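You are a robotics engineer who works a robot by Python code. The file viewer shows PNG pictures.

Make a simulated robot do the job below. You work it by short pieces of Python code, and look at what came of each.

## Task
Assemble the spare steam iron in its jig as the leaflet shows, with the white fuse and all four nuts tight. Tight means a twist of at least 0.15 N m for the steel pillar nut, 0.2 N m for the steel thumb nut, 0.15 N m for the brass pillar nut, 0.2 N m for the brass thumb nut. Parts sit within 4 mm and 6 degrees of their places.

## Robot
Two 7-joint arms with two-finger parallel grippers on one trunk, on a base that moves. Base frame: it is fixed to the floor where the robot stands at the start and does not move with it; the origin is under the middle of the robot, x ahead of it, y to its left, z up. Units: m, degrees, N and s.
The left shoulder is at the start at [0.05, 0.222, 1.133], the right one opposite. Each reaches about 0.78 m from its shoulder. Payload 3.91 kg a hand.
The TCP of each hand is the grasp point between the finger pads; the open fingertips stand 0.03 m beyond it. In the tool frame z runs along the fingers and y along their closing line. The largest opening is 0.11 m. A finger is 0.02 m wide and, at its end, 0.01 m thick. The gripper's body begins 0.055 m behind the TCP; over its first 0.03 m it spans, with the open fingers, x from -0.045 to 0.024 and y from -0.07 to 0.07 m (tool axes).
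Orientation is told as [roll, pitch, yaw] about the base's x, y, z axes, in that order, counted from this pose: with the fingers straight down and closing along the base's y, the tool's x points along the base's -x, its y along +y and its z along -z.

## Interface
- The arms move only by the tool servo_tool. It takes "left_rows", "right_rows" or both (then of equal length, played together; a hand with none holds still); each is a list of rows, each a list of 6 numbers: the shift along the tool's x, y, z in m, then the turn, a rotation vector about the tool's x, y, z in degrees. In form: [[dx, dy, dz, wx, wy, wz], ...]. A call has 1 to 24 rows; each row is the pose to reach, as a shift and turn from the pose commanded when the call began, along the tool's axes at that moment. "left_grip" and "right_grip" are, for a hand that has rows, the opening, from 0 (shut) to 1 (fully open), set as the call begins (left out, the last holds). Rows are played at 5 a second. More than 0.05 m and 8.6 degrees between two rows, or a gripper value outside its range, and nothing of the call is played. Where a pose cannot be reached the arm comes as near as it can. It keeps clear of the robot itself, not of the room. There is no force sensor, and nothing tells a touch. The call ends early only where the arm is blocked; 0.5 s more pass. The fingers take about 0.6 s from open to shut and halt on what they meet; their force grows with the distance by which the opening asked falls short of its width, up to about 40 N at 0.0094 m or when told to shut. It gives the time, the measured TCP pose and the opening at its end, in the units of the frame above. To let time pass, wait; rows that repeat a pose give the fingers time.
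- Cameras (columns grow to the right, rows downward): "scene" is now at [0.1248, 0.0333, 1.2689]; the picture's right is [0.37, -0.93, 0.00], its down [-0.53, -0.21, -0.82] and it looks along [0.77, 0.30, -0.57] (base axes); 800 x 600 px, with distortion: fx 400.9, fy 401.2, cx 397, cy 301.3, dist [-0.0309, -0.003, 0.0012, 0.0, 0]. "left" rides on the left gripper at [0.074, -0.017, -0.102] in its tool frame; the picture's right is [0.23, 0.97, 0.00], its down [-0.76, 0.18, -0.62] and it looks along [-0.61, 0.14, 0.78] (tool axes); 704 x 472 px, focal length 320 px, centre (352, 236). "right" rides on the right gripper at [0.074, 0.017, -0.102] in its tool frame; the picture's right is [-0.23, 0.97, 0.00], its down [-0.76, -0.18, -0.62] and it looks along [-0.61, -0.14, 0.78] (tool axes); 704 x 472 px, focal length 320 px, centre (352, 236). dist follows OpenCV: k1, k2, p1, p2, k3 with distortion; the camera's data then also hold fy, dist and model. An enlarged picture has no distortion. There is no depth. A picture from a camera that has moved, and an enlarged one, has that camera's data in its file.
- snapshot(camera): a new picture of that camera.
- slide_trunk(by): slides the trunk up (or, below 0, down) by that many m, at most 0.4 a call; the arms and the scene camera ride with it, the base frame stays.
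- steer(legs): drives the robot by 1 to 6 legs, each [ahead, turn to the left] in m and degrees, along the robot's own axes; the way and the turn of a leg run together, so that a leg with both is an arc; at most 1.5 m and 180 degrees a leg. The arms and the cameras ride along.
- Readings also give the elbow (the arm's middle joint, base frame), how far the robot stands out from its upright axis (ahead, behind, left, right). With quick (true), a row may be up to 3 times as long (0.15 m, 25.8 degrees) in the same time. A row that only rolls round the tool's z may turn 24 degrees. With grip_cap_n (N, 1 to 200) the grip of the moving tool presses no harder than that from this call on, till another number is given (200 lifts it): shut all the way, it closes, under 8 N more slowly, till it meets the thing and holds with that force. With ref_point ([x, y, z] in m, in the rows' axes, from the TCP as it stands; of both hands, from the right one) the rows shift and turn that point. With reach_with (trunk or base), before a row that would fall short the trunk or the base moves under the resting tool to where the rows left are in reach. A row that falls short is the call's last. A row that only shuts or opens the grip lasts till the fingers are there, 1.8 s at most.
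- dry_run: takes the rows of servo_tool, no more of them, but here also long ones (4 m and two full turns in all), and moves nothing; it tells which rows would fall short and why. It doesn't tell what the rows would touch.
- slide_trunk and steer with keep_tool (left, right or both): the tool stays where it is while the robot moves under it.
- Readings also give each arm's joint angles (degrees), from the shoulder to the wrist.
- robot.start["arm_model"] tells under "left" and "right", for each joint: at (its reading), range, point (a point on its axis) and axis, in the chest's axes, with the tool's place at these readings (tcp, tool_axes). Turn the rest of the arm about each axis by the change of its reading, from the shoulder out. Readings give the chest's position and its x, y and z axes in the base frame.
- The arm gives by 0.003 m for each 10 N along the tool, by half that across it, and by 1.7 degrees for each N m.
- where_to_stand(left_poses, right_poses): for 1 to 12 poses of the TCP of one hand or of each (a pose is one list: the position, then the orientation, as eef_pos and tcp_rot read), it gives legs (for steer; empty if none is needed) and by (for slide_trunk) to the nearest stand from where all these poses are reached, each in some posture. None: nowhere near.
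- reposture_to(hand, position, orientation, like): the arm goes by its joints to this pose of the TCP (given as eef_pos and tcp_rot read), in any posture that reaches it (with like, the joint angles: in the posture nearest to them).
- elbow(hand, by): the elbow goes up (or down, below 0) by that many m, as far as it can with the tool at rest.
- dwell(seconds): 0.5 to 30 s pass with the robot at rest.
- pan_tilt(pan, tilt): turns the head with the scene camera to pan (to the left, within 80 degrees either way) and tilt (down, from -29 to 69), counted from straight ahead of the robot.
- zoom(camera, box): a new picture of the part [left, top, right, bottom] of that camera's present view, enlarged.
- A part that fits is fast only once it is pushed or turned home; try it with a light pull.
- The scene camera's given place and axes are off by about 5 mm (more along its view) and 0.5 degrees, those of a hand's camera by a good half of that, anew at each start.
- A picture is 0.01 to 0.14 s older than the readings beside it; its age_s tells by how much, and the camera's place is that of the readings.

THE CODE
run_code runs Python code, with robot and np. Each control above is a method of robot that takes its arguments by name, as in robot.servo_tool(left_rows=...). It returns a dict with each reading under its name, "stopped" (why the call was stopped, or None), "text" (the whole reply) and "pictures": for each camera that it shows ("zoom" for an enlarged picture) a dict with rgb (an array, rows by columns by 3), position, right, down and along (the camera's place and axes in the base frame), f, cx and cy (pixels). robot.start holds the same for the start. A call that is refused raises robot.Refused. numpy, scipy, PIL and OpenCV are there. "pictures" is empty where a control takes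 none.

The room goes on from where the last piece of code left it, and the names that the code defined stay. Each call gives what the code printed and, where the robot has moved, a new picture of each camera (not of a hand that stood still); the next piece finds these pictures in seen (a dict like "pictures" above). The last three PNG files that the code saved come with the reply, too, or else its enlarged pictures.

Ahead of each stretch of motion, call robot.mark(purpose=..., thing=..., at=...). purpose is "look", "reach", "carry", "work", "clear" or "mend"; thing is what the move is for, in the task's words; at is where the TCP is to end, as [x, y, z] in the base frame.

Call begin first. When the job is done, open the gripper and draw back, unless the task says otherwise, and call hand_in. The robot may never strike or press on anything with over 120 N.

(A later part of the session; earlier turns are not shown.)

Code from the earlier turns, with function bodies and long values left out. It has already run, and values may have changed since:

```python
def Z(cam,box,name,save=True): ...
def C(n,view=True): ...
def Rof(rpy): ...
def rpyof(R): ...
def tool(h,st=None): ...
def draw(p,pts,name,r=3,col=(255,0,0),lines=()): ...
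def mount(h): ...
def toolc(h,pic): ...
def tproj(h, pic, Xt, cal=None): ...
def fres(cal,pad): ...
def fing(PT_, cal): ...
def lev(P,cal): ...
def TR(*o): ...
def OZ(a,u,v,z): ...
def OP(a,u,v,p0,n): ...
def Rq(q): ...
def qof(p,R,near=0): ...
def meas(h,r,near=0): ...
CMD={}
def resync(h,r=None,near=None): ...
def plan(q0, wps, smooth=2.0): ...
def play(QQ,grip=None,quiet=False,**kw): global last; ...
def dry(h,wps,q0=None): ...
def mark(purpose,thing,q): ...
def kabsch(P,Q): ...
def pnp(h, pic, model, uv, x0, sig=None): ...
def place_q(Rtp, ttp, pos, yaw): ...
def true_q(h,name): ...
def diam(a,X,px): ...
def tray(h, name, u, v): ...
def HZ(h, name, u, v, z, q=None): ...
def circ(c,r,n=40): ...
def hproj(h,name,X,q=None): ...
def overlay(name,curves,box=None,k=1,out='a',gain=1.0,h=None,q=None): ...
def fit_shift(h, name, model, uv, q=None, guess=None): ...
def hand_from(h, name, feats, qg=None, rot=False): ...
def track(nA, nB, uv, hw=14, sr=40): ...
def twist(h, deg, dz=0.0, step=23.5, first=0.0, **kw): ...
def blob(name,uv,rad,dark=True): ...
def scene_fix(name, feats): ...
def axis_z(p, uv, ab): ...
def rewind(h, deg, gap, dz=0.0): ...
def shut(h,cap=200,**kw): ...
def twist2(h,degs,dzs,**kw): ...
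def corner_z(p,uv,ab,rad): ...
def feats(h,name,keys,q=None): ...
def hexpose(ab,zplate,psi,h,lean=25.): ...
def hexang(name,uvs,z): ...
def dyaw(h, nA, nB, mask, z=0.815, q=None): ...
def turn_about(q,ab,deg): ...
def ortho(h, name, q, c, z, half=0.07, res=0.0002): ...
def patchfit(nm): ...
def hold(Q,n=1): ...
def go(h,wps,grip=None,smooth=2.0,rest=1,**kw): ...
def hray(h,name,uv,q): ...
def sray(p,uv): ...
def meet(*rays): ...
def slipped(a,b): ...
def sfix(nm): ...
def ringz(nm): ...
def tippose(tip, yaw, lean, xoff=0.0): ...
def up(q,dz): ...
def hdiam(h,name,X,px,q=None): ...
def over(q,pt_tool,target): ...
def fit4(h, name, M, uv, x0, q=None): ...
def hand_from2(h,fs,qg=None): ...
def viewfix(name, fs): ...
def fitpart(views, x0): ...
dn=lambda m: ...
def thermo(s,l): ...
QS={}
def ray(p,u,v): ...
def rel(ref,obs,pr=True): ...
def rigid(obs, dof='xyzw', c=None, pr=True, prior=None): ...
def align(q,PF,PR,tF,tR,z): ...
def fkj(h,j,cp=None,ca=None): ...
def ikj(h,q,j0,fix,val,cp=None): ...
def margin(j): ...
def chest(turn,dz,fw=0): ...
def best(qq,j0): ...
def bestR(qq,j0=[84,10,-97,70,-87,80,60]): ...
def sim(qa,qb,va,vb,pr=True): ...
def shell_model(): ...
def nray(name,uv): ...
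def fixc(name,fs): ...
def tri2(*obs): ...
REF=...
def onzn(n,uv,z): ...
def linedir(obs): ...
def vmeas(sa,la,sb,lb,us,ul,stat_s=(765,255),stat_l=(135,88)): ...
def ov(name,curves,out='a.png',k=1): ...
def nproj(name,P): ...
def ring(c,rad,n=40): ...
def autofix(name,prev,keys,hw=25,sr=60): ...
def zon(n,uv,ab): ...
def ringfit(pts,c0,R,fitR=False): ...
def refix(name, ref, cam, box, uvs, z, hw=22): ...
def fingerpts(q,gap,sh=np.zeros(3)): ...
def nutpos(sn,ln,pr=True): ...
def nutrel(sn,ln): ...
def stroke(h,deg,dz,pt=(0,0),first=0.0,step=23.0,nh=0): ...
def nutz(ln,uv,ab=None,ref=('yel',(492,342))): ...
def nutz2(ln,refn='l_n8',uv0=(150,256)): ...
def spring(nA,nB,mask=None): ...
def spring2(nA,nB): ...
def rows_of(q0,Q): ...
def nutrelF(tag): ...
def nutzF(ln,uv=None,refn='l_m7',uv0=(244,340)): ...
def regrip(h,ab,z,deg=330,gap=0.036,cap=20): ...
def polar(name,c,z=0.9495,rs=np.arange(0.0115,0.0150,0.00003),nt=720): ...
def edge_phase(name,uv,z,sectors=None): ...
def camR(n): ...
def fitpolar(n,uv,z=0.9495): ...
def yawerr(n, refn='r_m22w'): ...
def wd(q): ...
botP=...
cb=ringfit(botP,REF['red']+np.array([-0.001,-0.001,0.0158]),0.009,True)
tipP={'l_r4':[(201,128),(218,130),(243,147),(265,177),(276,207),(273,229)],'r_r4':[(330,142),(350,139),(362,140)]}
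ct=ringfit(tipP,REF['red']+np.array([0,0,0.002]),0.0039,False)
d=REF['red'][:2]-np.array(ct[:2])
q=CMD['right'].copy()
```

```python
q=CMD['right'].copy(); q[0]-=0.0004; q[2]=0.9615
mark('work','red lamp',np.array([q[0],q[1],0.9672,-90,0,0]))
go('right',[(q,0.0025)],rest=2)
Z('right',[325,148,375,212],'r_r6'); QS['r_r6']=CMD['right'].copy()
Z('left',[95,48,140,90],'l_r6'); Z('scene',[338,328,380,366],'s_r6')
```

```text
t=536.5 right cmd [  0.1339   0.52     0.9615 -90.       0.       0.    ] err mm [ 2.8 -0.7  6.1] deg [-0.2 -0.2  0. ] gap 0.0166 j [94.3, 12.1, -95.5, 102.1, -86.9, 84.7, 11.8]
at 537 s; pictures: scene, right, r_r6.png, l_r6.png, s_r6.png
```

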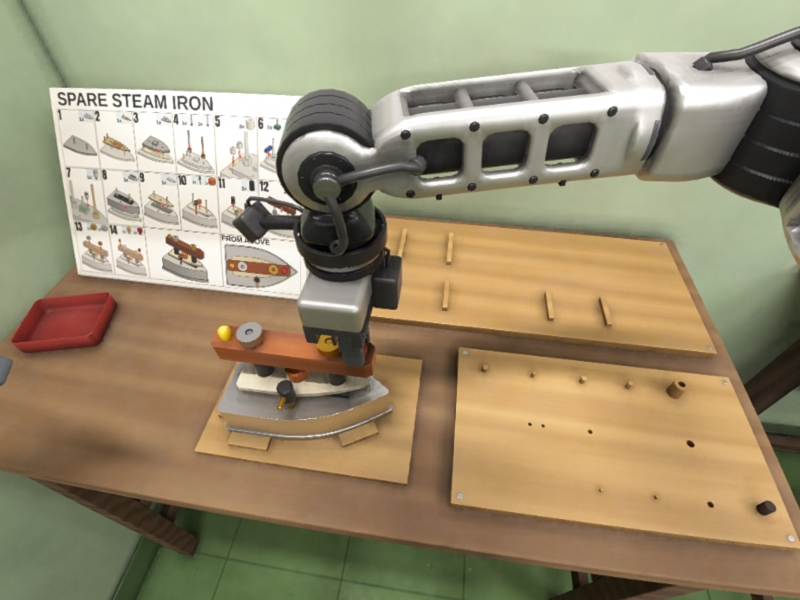

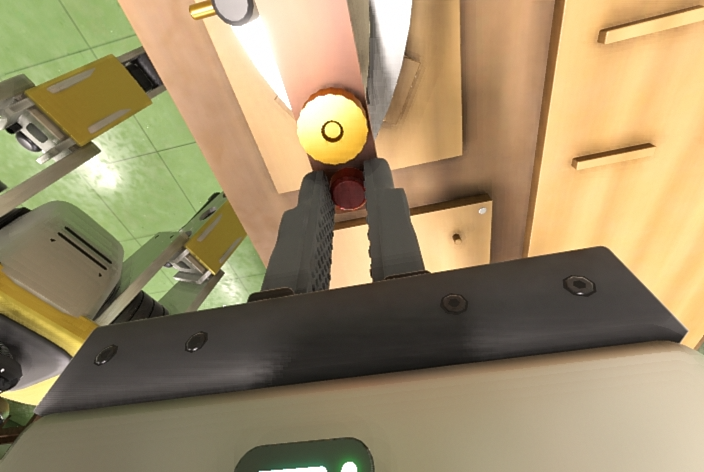

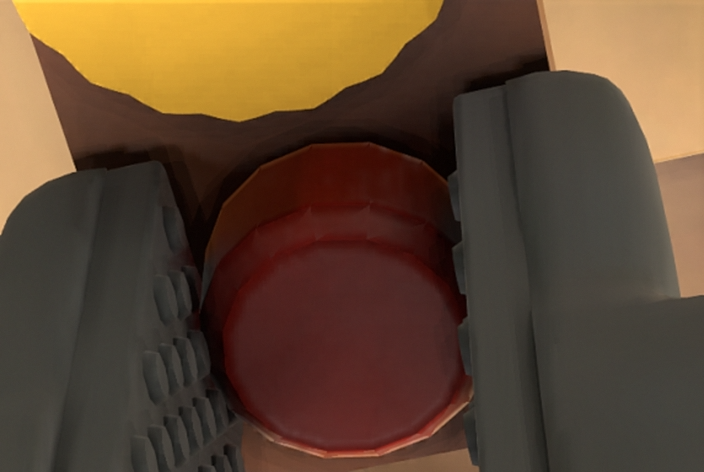

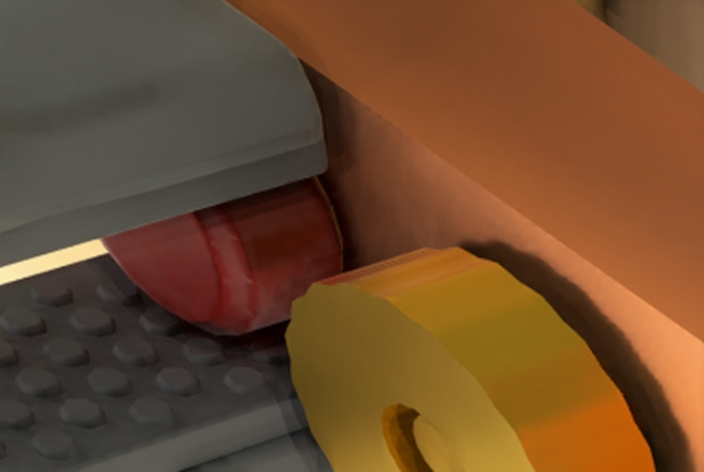

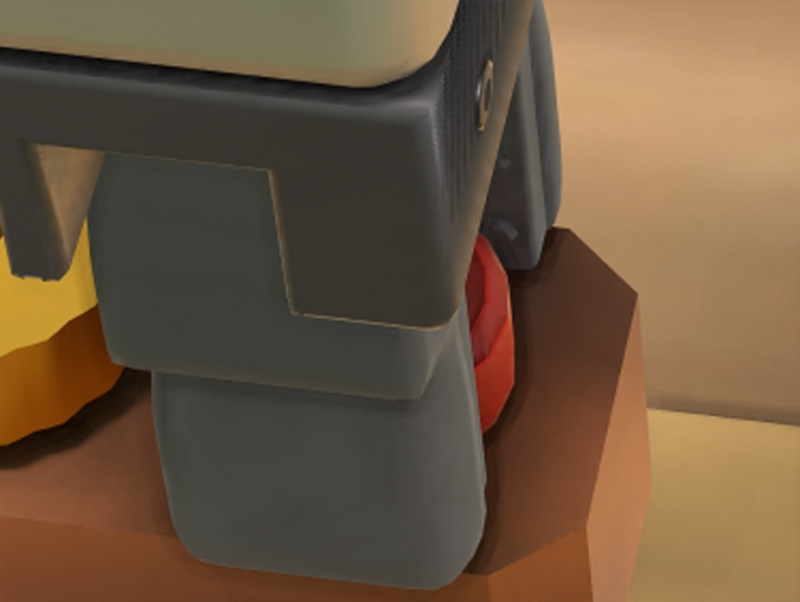

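```python
uvs=((400,420),(440,242),(560,330))
tr=[track('l_r4','l_r6',uv,25,20) for uv in uvs]; print(tr)
d=np.array(tr[0][0])-uvs[0]
fixc('l_r6',[('red',np.array((263,176))+d)])
P6=np.array([(318,178),(333,208),(342,245),(342,272)])
for z in (0.9355,0.9360,0.9365,0.937,0.938):
    print(z,np.round([np.linalg.norm(onzn('l_r6',p,z)[:2]-REF['red'][:2])*1000 for p in P6],2))
ov('l_r6',[ring(REF['red'],0.00884),ring(REF['red']+[0,0,0.0106],0.0075)],'o0.png',1)
```

```text
[(array([404.9469, 429.3188]), 0.9945146441459656), (array([445.3075, 251.1818]), 0.9538761973381042), (array([565.2194, 339.7351]), 0.9975762963294983)]
l_r6 shift [ 1.4 -0.1  1.7] res [0.04]
0.9355 [6.52 6.64 6.8  7.39]
0.936 [7.36 7.41 7.35 7.65]
0.9365 [8.2  8.2  7.95 8.  ]
0.937 [9.03 8.99 8.6  8.42]
0.938 [10.71 10.6   9.97  9.43]
at 537 s; pictures: o0.png
```

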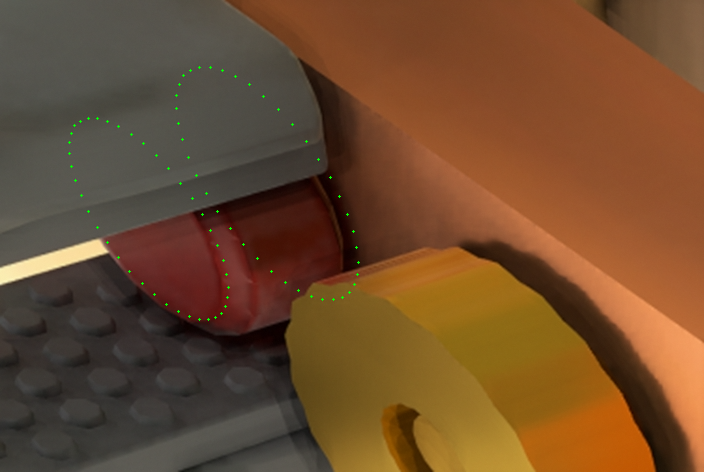

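```python
q=CMD['right'].copy(); q[0]-=0.0008; q[1]-=0.0004; q[2]=0.9590
mark('work','red lamp',np.array([q[0],q[1],0.9670,-90,0,0]))
go('right',[(q,0.0025)],rest=2)
Z('right',[325,148,375,212],'r_r7'); QS['r_r7']=CMD['right'].copy()
Z('left',[95,48,140,90],'l_r7')
uvs=((400,420),(560,330),(240,300),(335,240),(320,160))
print([np.round(np.array(track('l_r6','l_r7',uv,25,25)[0])-uv,1) for uv in uvs])
```

```text
t=537.8 right cmd [  0.1331   0.5196   0.959  -90.       0.       0.    ] err mm [ 3.4 -0.3  8.6] deg [-0.3 -0.3  0.1] gap 0.0166 j [94.3, 12.2, -95.5, 102.2, -87.0, 84.7, 12.0]
[array([ 1.6, -1.7]), array([ 2.4, -1.4]), array([ 1.4, -1.8]), array([ 1.9, -1.1]), array([ 1.9, -2. ])]
at 538 s; pictures: scene, r_r7.png, l_r7.png
```

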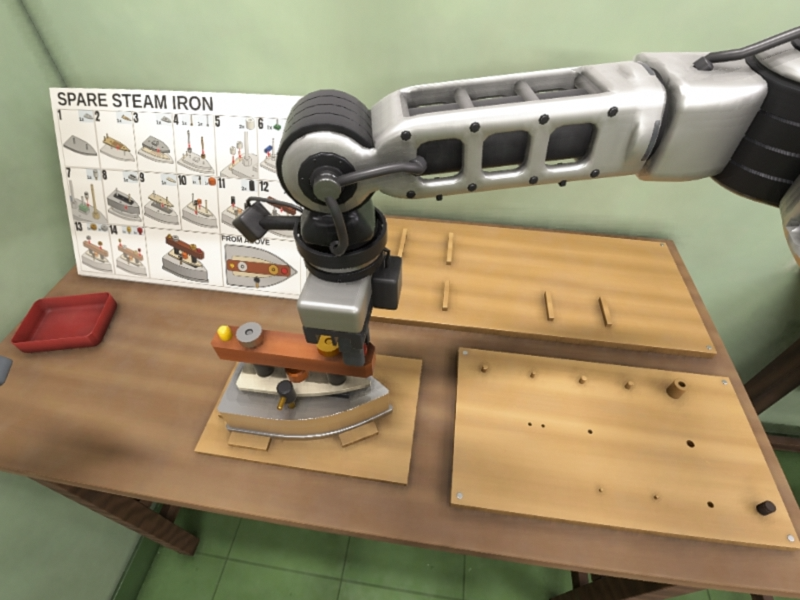

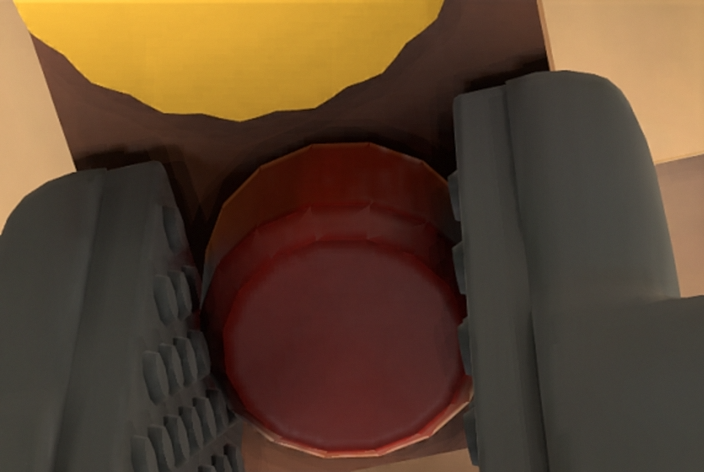

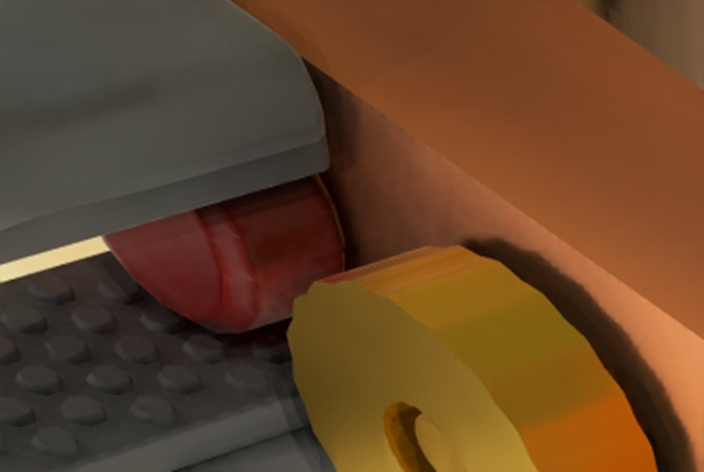

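```python
q=CMD['right'].copy(); q[0]+=0.0012
Q=np.array([np.r_[q[:2],z,q[3:]] for z in (0.963,0.9665,0.9688,0.9688,0.9688)])
mark('work','red lamp',Q[-1])
play({'right':Q})
Z('left',[95,48,140,90],'l_r8')
print([np.round(np.array(track('l_r7','l_r8',uv,25,25)[0])-uv,1) for uv in uvs])
```

```text
t=538.9 right cmd [  0.1343   0.5196   0.9688 -90.       0.       0.    ] err mm [ 2.5 -0.3 -1.1] deg [-0.2  0.1  0.1] gap 0.0166 j [94.3, 12.2, -95.4, 102.2, -86.7, 84.8, 11.8]
[array([ -5. , -10.3]), array([ -5.4, -10.6]), array([-4.8, -9.3]), array([ -5.2, -10.4]), array([ -5.6, -10.2])]
at 539 s; pictures: scene, l_r8.png
```

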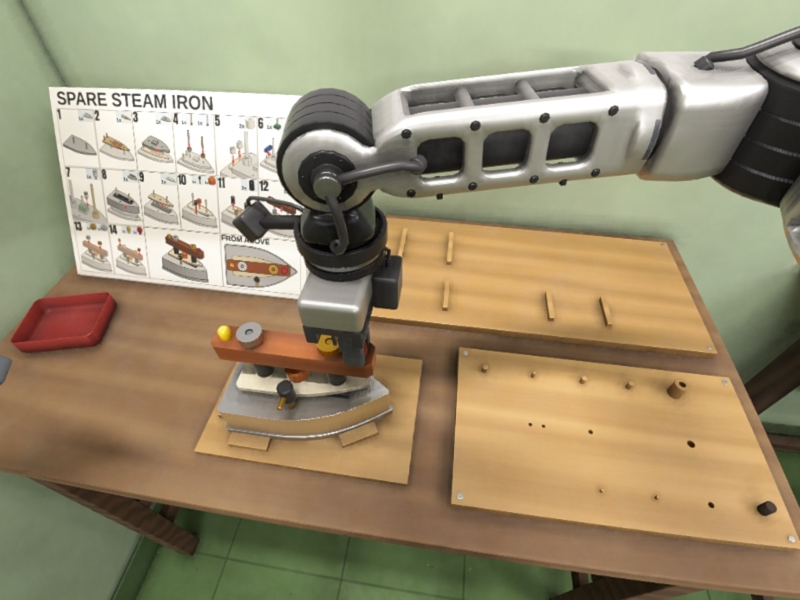

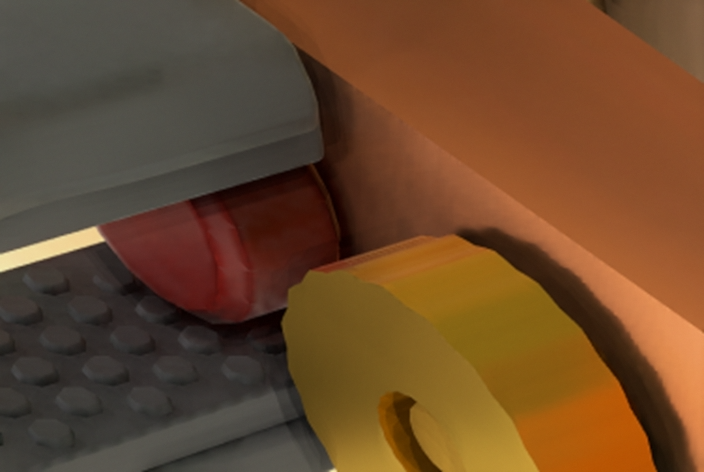

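```python
q=CMD['right'].copy()
qe=np.array([0.16,0.34,1.02,-90,0,0])
mark('clear','red lamp',qe)
play({'right':np.array([q])},grip={'right':0.042},grip_cap_n=200)
go('right',[(np.array([q[0],q[1],1.0,-90,0,0]),0.015),(qe,0.04)],rest=1)
Z('scene',[185,305,415,478],'s_end'); Z('left',[70,15,320,200],'l_end'); Z('scene',[145,225,305,295],'s_lfend')
```

```text
t=539.5 right cmd [  0.1343   0.5196   0.9688 -90.       0.       0.    ] err mm [ 0.4 -2.8  0.8] deg [-0.2  0.1  0.1] gap 0.0413 j [94.4, 12.2, -95.3, 102.2, -86.6, 84.9, 11.8]
t=541.8 right cmd [  0.16   0.34   1.02 -90.     0.     0.  ] err mm [-0.   0.3  0.4] deg [-0.2  0.1 -0. ] gap 0.0413 j [99.7, 48.6, -91.3, 123.3, -81.3, 91.5, -3.1]
at 542 s; pictures: scene, right, s_end.png, l_end.png, s_lfend.png
```

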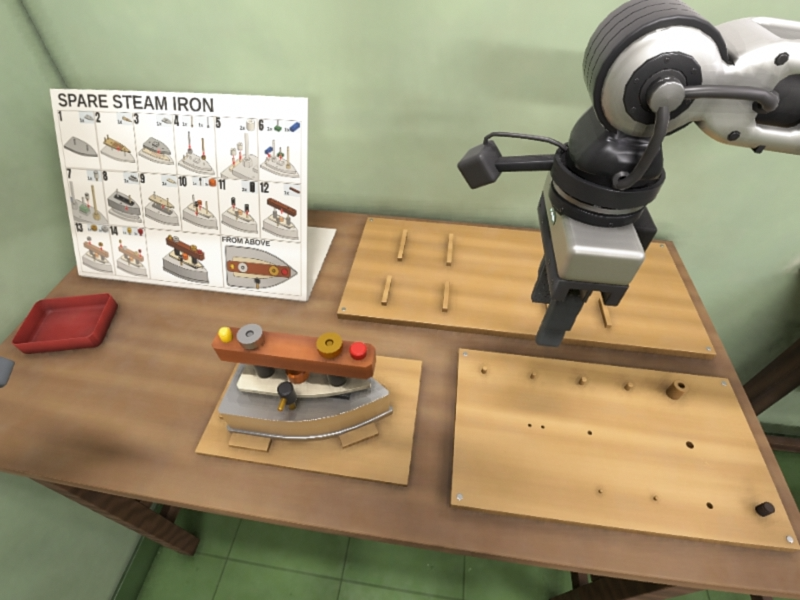

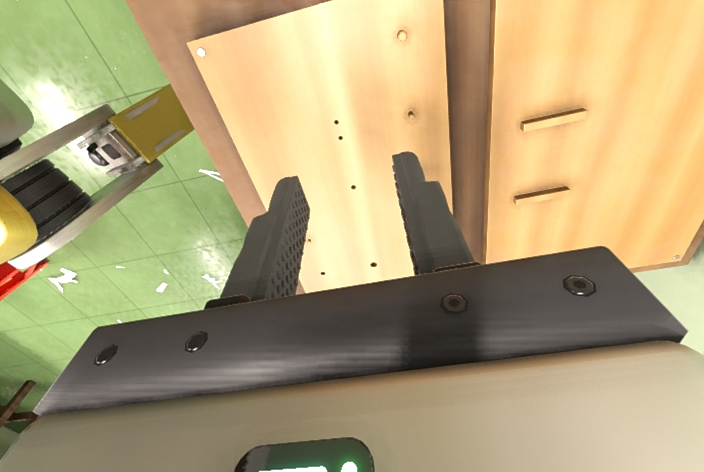

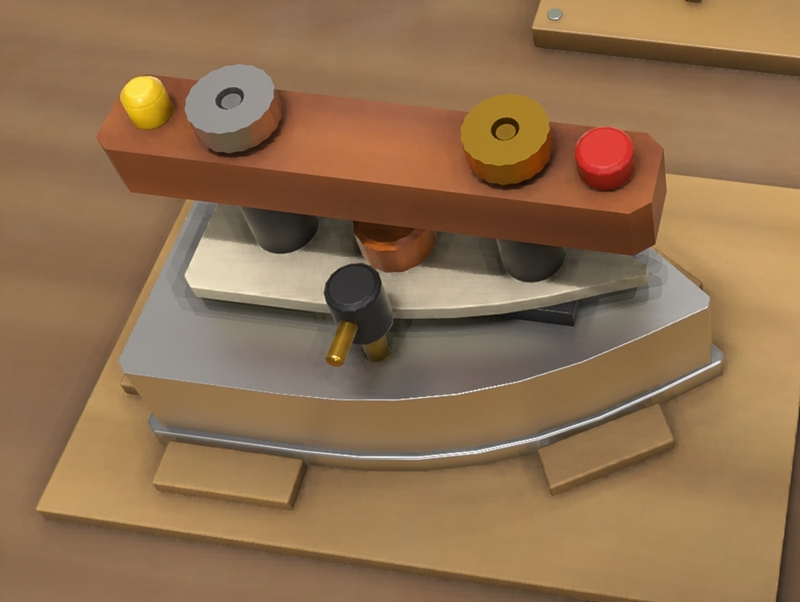

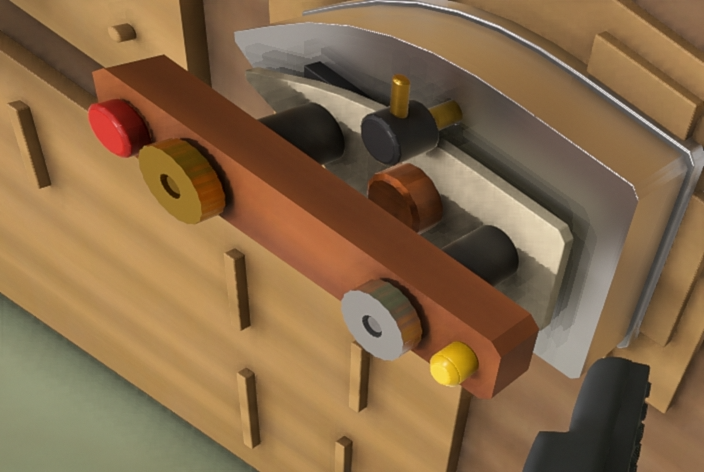

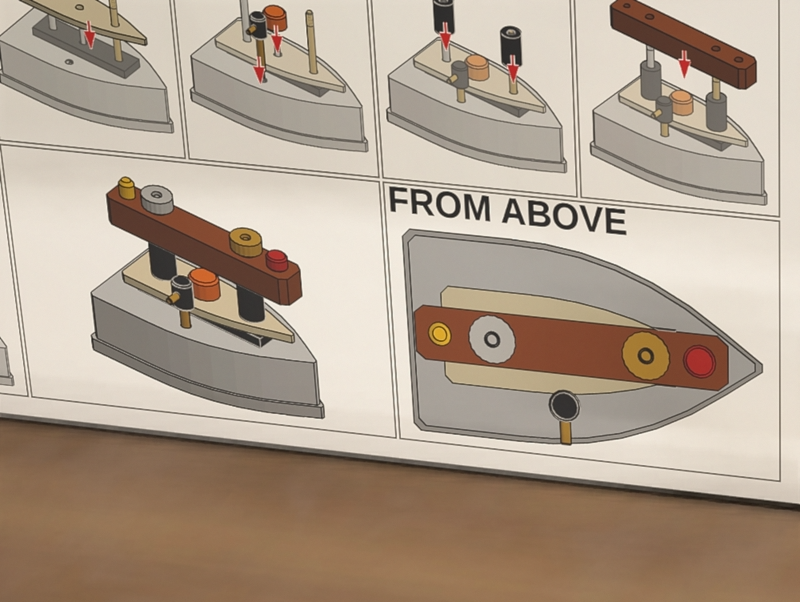

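Request:
hand_in()

```text
Handed in.
```

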